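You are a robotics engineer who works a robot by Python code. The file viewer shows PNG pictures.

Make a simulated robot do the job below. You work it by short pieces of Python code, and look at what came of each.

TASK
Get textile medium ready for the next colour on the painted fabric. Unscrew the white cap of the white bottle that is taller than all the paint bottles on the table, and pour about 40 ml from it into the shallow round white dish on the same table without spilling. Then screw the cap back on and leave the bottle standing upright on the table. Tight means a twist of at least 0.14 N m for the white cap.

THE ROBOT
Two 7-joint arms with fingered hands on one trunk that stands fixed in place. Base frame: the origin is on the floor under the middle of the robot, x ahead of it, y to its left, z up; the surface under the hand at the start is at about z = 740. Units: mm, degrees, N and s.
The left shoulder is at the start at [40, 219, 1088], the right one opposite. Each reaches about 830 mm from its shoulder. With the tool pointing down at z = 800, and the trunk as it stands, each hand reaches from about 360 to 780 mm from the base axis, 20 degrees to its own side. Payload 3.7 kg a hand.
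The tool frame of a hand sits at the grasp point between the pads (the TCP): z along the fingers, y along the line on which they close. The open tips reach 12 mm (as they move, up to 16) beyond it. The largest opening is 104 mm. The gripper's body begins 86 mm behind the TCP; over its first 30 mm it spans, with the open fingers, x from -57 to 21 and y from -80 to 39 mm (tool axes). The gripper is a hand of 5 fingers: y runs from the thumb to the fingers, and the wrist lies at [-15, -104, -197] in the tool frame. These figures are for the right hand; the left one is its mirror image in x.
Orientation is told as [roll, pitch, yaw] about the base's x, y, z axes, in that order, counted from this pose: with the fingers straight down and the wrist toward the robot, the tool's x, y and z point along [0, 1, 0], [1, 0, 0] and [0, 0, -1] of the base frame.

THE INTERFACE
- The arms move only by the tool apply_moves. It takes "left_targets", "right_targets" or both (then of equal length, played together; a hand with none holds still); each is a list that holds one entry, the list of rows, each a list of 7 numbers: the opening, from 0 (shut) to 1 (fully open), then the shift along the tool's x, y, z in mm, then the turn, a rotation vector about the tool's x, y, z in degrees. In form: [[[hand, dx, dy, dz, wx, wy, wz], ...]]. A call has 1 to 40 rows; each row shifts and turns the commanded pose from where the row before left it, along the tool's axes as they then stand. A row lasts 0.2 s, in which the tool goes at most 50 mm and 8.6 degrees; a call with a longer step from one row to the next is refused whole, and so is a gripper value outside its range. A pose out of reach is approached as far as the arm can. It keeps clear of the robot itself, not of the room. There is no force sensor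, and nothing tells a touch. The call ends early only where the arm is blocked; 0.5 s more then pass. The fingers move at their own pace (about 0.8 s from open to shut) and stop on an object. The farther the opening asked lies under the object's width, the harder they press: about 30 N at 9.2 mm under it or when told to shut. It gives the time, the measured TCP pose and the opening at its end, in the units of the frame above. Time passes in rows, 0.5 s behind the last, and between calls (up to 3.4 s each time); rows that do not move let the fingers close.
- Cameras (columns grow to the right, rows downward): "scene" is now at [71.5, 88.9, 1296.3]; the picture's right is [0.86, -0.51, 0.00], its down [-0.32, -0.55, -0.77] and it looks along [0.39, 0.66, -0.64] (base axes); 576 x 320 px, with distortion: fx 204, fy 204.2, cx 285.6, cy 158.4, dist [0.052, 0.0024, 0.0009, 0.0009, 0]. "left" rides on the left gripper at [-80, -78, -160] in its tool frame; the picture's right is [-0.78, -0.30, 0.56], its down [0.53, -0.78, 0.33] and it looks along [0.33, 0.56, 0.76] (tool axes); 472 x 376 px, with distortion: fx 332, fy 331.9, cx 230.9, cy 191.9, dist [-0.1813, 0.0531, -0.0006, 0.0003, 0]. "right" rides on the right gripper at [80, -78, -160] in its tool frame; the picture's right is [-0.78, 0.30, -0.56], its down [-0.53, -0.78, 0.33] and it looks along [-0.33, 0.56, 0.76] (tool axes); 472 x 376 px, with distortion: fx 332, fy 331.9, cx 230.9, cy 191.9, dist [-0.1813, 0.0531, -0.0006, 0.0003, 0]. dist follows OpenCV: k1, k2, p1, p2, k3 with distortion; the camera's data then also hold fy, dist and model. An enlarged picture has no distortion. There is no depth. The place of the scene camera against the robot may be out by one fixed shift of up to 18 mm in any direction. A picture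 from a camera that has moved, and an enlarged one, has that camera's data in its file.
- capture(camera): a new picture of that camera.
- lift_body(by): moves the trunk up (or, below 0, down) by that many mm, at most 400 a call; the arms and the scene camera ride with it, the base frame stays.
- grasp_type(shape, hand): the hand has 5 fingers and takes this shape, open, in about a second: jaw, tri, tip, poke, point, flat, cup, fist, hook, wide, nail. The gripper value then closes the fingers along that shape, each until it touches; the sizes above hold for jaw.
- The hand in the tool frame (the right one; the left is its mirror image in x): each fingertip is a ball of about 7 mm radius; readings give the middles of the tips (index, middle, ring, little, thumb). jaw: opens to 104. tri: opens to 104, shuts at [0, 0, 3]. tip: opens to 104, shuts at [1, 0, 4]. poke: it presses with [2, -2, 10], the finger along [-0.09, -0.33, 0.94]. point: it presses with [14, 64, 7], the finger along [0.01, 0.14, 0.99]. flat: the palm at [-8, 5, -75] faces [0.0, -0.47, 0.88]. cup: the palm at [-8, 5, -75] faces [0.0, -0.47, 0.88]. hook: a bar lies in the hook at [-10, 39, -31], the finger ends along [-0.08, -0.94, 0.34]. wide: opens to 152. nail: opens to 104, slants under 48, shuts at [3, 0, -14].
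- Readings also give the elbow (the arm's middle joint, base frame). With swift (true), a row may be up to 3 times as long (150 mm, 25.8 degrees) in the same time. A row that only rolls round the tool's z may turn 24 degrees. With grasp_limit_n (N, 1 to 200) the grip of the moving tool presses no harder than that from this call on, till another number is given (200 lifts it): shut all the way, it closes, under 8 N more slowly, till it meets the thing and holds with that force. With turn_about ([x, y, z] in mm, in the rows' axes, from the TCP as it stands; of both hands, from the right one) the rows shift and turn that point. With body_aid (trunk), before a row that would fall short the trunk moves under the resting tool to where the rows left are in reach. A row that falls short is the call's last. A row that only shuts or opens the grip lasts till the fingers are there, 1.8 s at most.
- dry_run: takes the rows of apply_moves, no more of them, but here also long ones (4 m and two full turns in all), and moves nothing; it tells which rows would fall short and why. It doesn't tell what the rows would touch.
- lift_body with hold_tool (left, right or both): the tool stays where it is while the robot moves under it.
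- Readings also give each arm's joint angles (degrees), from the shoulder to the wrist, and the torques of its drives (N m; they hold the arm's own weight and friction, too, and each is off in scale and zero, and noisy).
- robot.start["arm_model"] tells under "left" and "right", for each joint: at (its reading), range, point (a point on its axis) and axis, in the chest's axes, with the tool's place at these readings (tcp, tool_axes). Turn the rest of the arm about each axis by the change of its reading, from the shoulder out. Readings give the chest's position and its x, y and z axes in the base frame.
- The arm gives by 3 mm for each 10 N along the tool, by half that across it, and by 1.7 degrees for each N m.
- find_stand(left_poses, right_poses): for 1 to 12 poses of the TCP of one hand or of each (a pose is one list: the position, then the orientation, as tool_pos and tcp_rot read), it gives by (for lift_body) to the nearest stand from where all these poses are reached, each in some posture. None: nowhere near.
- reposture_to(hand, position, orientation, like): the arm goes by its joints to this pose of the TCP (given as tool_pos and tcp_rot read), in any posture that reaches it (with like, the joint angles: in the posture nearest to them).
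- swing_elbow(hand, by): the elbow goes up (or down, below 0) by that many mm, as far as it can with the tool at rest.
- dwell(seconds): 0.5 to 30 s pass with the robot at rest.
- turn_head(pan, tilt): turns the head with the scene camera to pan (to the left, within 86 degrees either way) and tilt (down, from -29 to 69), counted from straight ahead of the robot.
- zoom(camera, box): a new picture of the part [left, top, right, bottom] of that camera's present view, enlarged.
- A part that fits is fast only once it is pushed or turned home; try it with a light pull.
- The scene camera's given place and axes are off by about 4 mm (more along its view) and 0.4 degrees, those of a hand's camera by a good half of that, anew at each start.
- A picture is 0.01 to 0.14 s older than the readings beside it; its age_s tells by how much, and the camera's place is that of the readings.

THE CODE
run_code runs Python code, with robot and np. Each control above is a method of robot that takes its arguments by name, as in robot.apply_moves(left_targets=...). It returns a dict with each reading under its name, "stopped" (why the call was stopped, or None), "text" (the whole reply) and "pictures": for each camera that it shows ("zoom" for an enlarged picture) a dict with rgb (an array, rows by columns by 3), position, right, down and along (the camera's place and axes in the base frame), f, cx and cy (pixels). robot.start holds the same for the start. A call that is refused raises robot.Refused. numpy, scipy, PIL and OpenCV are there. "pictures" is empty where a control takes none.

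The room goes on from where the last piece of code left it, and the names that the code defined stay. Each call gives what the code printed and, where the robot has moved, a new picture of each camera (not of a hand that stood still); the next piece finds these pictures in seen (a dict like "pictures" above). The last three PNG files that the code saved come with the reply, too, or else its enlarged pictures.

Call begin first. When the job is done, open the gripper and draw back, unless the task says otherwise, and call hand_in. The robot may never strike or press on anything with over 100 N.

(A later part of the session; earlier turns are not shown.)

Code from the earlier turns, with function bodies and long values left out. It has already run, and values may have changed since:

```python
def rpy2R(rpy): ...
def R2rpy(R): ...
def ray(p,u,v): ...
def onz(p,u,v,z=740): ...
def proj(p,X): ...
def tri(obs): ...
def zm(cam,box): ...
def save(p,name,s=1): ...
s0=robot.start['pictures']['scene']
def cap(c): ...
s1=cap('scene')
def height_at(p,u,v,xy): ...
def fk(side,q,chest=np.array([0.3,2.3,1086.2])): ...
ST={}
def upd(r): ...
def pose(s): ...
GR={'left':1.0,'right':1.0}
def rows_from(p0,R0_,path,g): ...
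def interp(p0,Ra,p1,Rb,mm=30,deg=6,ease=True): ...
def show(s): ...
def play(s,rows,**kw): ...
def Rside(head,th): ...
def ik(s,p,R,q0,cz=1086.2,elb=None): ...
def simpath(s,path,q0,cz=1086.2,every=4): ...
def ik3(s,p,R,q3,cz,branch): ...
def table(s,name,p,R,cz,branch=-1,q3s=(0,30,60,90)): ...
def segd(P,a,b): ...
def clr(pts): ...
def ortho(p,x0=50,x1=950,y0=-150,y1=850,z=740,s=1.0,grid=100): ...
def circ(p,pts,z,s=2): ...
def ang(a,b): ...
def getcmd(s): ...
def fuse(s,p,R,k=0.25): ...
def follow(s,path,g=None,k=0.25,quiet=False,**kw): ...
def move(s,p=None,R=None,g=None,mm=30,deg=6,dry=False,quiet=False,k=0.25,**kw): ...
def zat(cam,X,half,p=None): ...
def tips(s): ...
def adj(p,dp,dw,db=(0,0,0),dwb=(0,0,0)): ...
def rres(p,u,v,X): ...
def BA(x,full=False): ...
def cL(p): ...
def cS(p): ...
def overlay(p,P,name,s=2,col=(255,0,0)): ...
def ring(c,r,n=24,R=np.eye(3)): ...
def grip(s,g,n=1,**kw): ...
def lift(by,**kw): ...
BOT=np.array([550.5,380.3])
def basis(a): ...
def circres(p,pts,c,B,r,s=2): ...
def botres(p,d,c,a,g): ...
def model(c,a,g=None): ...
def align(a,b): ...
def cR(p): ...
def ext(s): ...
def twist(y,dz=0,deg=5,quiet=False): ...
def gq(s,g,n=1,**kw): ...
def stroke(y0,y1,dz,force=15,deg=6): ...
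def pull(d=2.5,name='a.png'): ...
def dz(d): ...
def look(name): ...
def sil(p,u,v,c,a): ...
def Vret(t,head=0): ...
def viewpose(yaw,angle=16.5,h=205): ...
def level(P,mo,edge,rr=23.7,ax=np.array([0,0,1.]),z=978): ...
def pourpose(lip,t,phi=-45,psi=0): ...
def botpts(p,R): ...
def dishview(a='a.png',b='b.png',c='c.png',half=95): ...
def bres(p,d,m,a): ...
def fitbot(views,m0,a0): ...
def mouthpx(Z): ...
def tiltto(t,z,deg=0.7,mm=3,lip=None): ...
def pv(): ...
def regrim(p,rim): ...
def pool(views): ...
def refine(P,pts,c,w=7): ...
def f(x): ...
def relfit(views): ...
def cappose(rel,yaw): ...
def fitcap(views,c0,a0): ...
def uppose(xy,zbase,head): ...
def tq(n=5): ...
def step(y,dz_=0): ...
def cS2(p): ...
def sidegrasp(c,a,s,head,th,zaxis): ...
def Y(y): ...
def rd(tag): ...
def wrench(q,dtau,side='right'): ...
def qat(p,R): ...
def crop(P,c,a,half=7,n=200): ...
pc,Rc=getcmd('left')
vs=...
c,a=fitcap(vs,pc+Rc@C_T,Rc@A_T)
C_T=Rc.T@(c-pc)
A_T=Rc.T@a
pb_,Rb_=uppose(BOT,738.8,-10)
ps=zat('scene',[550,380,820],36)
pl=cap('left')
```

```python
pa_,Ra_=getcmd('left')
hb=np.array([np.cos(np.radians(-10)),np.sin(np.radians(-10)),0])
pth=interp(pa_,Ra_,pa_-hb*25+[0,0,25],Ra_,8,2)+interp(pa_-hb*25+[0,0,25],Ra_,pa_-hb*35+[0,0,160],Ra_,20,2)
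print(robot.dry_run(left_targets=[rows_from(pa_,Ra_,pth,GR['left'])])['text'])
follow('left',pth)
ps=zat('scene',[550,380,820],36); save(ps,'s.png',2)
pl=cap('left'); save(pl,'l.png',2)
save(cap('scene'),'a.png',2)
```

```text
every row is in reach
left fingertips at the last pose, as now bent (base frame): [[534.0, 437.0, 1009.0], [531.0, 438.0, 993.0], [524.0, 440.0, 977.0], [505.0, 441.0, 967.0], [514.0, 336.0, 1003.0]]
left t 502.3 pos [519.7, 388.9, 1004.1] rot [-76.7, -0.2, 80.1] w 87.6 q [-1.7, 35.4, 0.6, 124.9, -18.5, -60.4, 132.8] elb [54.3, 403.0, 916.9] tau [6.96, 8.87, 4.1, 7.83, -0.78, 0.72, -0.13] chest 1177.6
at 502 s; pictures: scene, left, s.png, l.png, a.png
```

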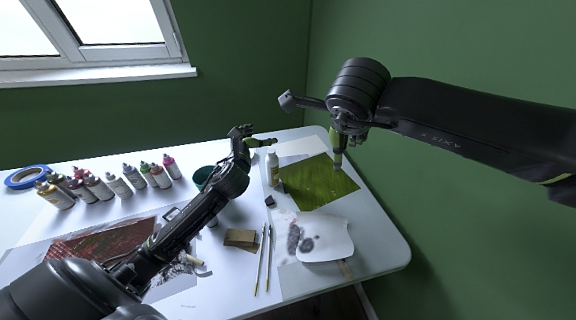

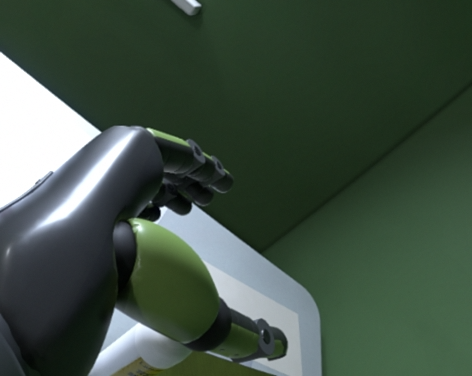

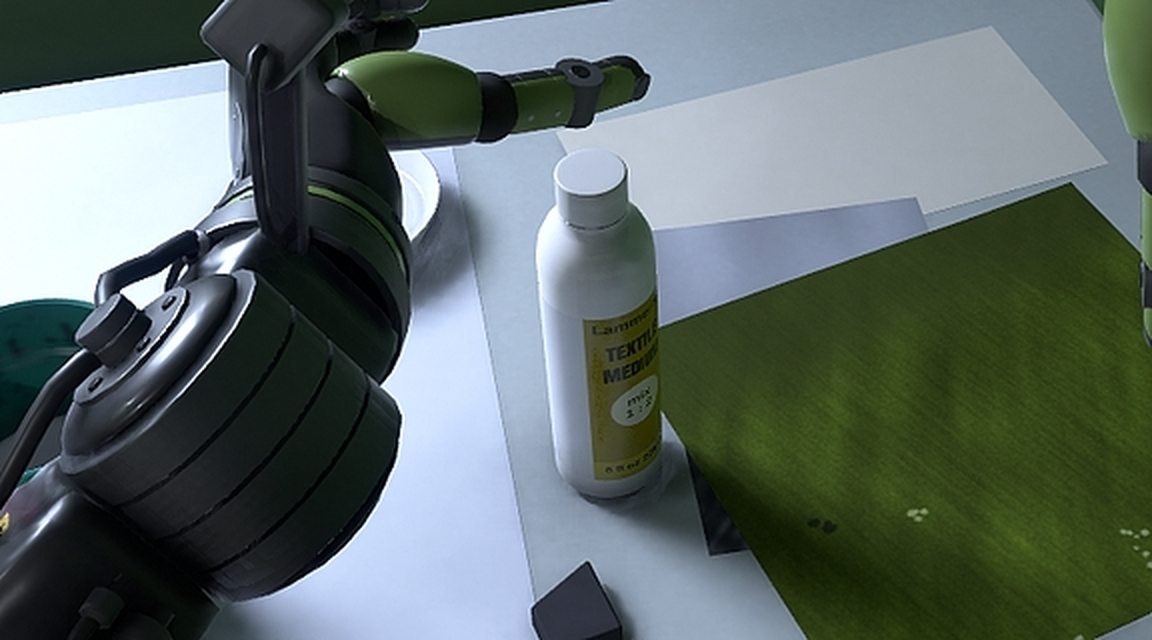

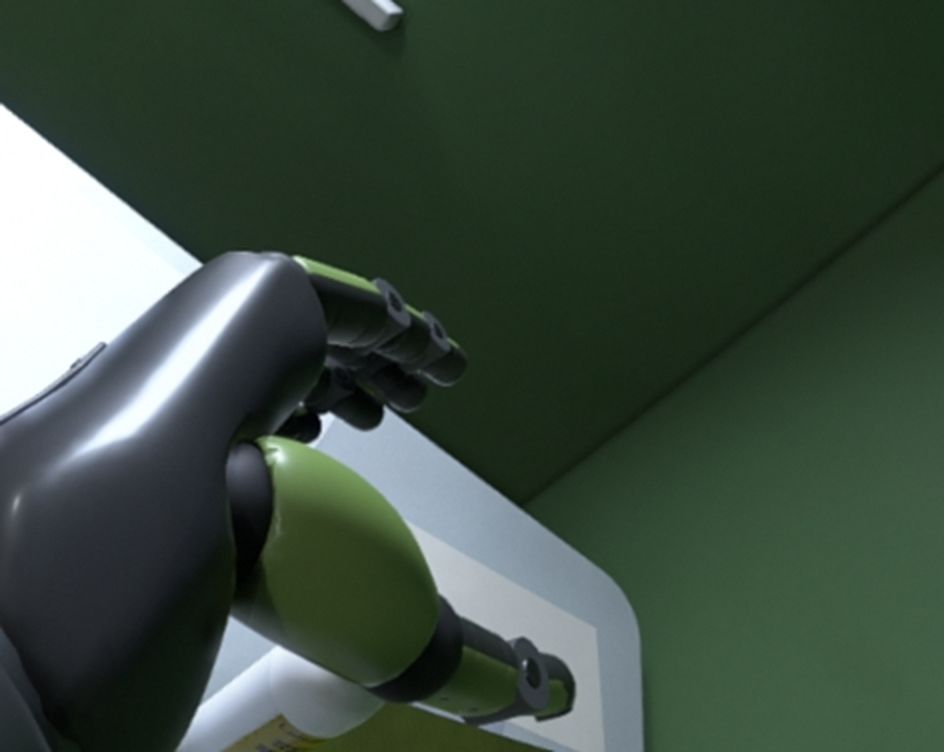

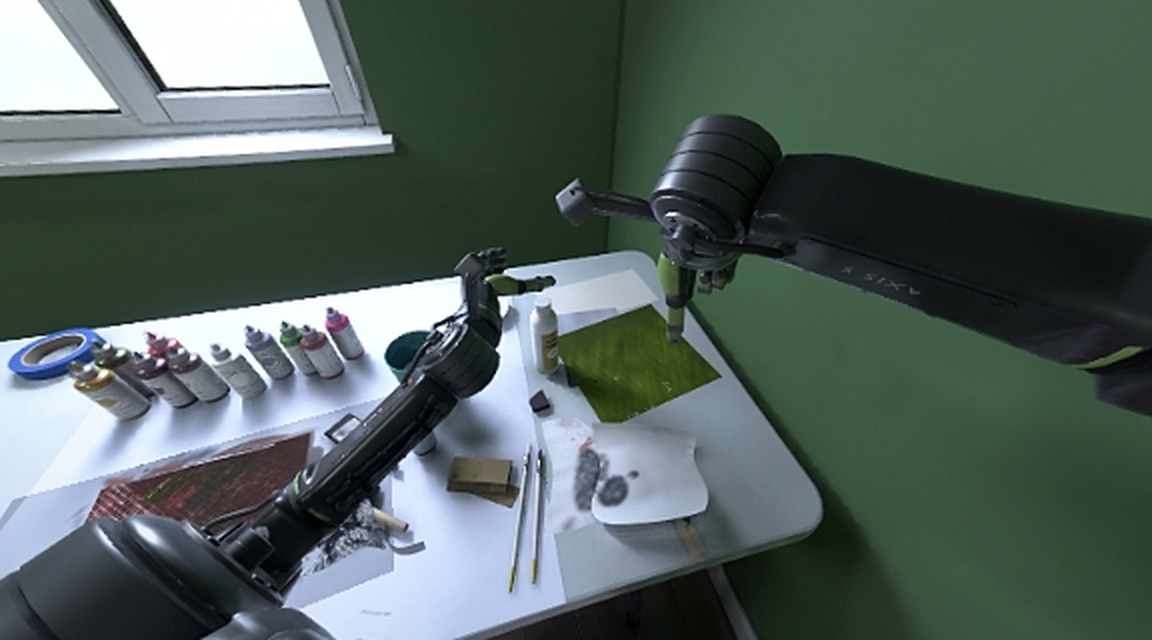

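```python
pa_,Ra_=getcmd('left')
pb_=np.array([430,440,1080.]); Rb_=rpy2R([-25,0,45])
pth=interp(pa_,Ra_,pb_,Rb_,15,4)
simpath('left',pth,ST['left_joint angles'],cz=ST['chest position'][2],every=4)
print(robot.dry_run(left_targets=[rows_from(pa_,Ra_,pth,GR['left'])])['text'])
print({k:(v if k!='rgb' else v.shape) for k,v in s0.items()}); print({k:(v if k!='rgb' else v.shape) for k,v in s1.items()})
```

```text
0 [ -2.  37.   1. 125. -17. -60. 132.] err 0.0 elb [ 52. 409. 924.] wr [ 308.  322. 1039.]
4 [ -6.  52.   8. 129.   5. -65. 123.] err 0.0 elb [ 40. 471. 985.] wr [ 289.  357. 1090.]
8 [-13.  65.  21. 130.  29. -67. 110.] err 0.0 elb [  30.  510. 1051.] wr [ 279.  390. 1147.]
12 [-16.  72.  33. 127.  49. -73.  91.] err 0.0 elb [  31.  524. 1088.] wr [ 279.  416. 1202.]
16 [-15.  78.  38. 121.  63. -81.  76.] err 0.0 elb [  41.  532. 1122.] wr [ 287.  433. 1248.]
17 [-15.  78.  38. 121.  64. -81.  75.] err 0.0 elb [  42.  532. 1126.] wr [ 288.  435. 1252.]
every row is in reach
left fingertips at the last pose, as now bent (base frame): [[471.0, 471.0, 1079.0], [460.0, 482.0, 1072.0], [449.0, 494.0, 1068.0], [433.0, 506.0, 1076.0], [394.0, 402.0, 1078.0]]
{'position': array([  71.5,   88.9, 1296.3]), 'right': array([ 0.86, -0.51,  0.  ]), 'down': array([-0.32, -0.55, -0.77]), 'along': array([ 0.39,  0.66, -0.64]), 'f': 204.0, 'cx': 285.6, 'cy': 158.4, 'fy': 204.2, 'dist': array([0.05, 0.  , 0.  , 0.  , 0.  ]), 'model': 'radial', 'age_s': 0.043, 'rgb': (320, 576, 3)}
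{'position': array([ 109.1,   18.2, 1279.5]), 'right': array([ 0.17, -0.98,  0.  ]), 'down': array([-0.75, -0.13, -0.64]), 'along': array([ 0.63,  0.11, -0.77]), 'f': 204.0, 'cx': 285.6, 'cy': 158.4, 'fy': 204.2, 'dist': array([0.05, 0.  , 0.  , 0.  , 0.  ]), 'model': 'radial', 'age_s': 0.028, 'rgb': (320, 576, 3)}
at 502 s; pictures: scene
```

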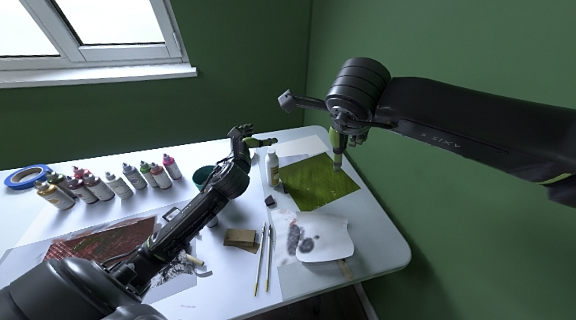

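```python
follow('left',pth,g=1.0)
sn=cap('scene'); save(sn,'a.png',2)
kw=dict(x0=100,x1=850,y0=-100,y1=900,s=0.8)
save(np.hstack([ortho(cS(s1),**kw),ortho(cS(sn),**kw)]),'o1.png')
save(np.hstack([ortho(cS(s0),**kw),ortho(cS(sn),**kw)]),'o0.png')
```

```text
left t 506.2 pos [430.5, 439.4, 1081.1] rot [-25.0, 0.0, 44.9] w 98.7 q [-16.4, 79.1, 40.0, 121.6, 64.7, -81.3, 76.0] elb [39.6, 535.2, 1129.5] tau [5.89, 15.27, 7.41, 0.52, -0.46, 0.72, -0.11] chest 1177.9
at 506 s; pictures: scene, left, a.png, o1.png, o0.png
```

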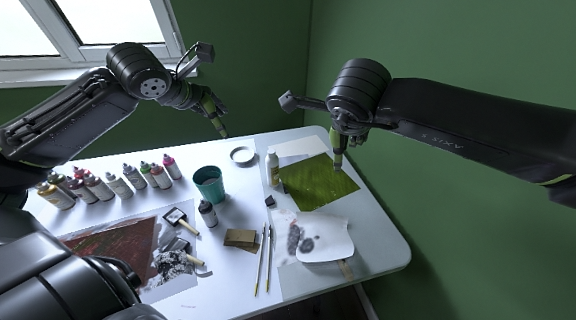

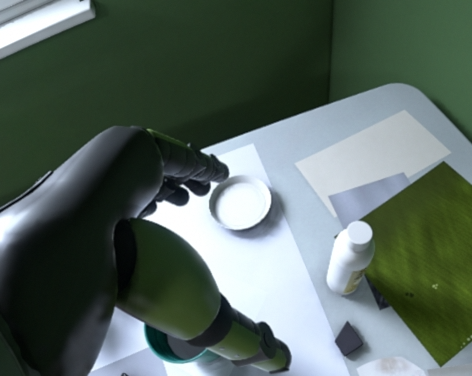

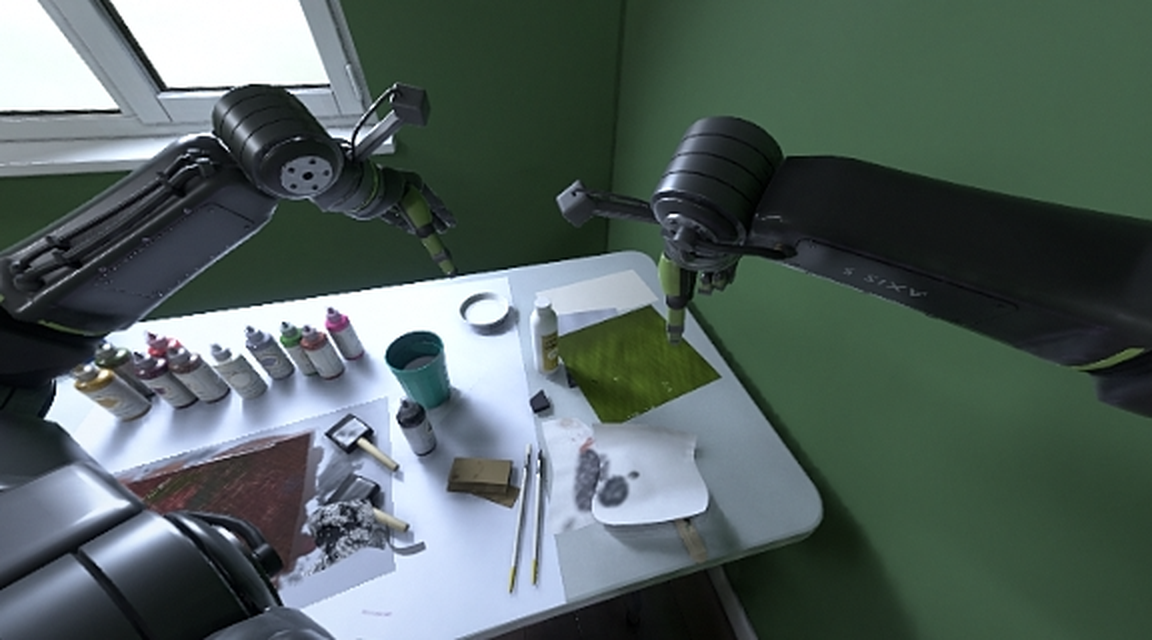

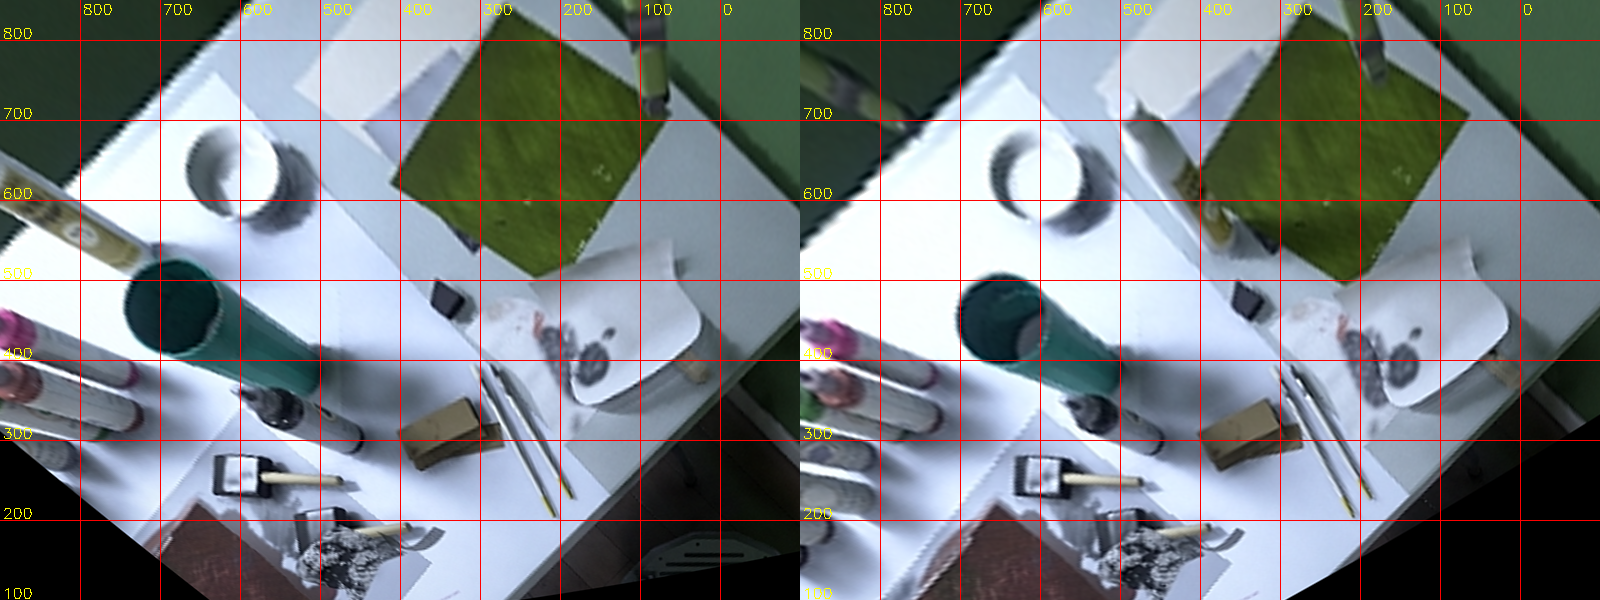

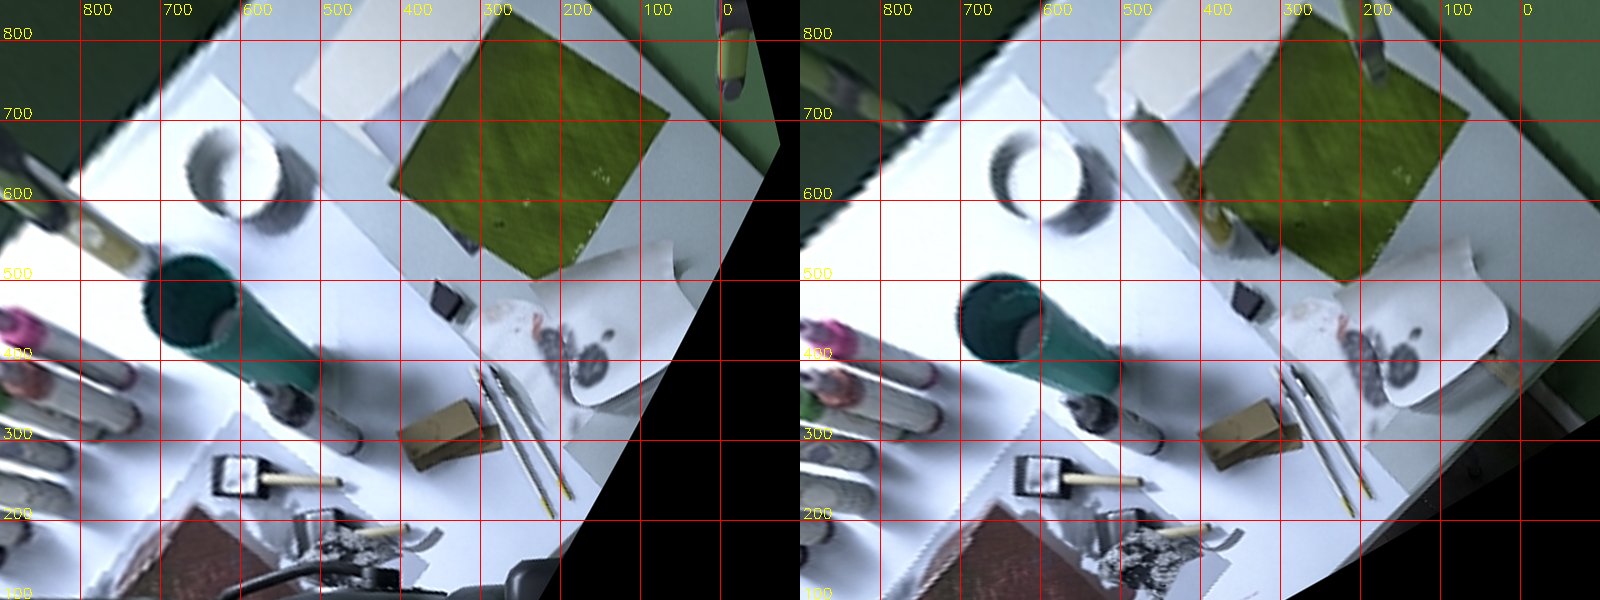

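```python
gq('right',1.0,2)
upd(robot.dwell(seconds=2))
save(zat('scene',[585,480,790],30),'s.png',2)
save(zat('left',[550,380,900],45),'l.png',1.5)
save(zat('scene',[440,150,745],45),'t.png',1.5)
show('left');show('right')
```

```text
left t 514.0 pos [430.6, 439.3, 1081.0] rot [-25.2, -0.1, 44.9] w 98.7 q [-16.4, 79.1, 40.0, 121.6, 64.7, -81.2, 76.0] elb [43.2, 531.8, 1130.0] tau [5.83, 14.58, 7.43, 0.7, -0.56, 0.72, -0.02] chest 1177.9
right t 514.0 pos [479.6, 133.5, 1059.6] rot [-5.2, 0.7, 14.0] w 98.0 q [99.7, -3.3, -85.7, 84.4, -116.8, 88.4, -108.3] elb [353.0, -181.4, 1232.8] tau [13.17, 2.19, 5.11, -0.7, -0.55, -0.22, -0.01] chest 1177.9
at 518 s; pictures: scene, right, s.png, l.png, t.png
```

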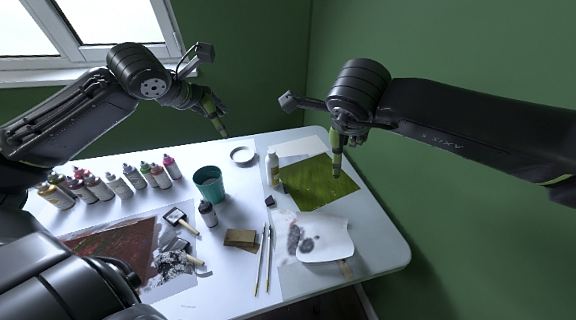

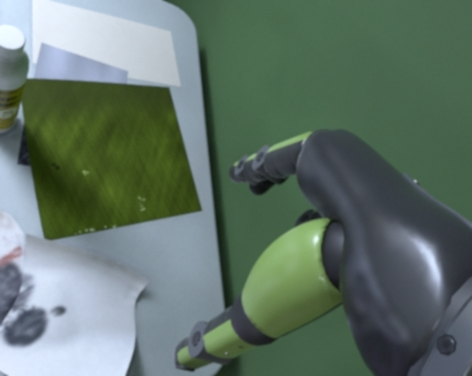

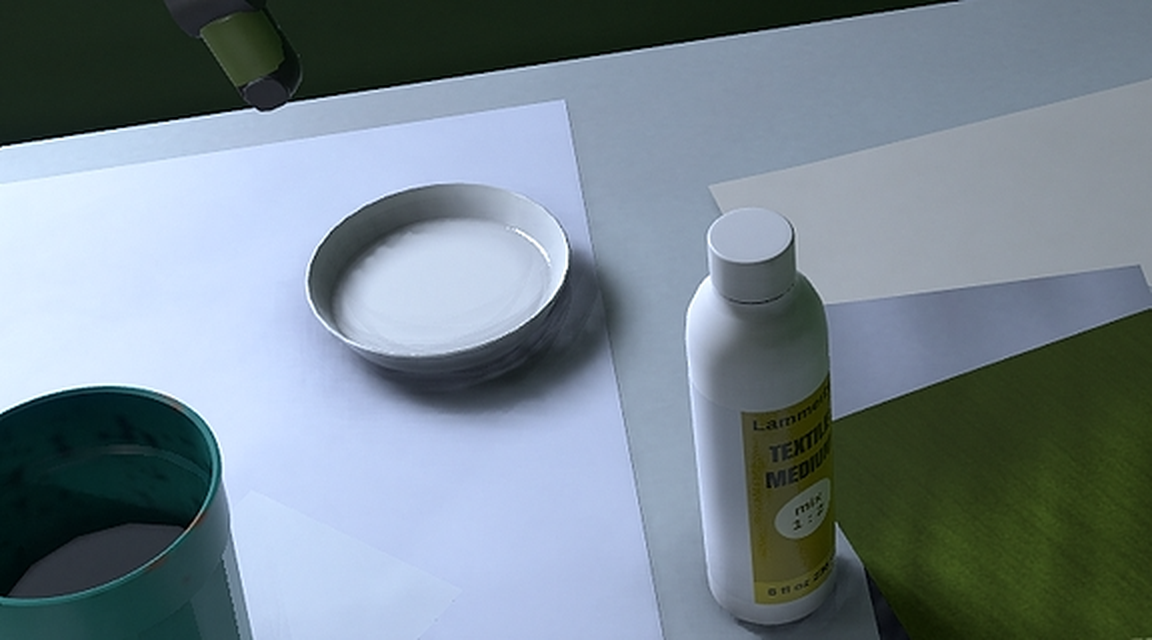

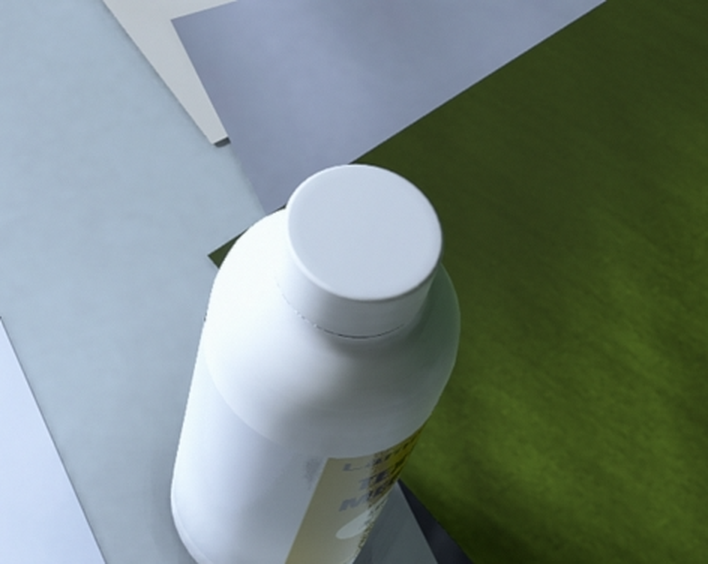

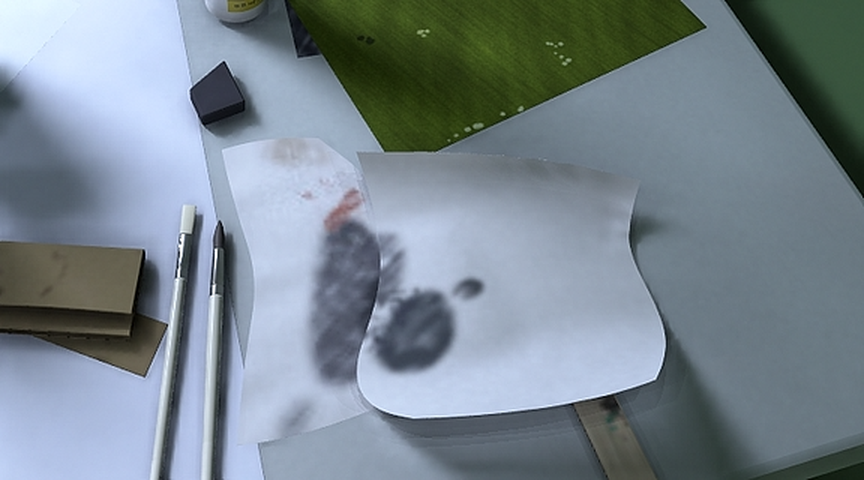

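Request:
hand_in()

```text
Handed in.
```

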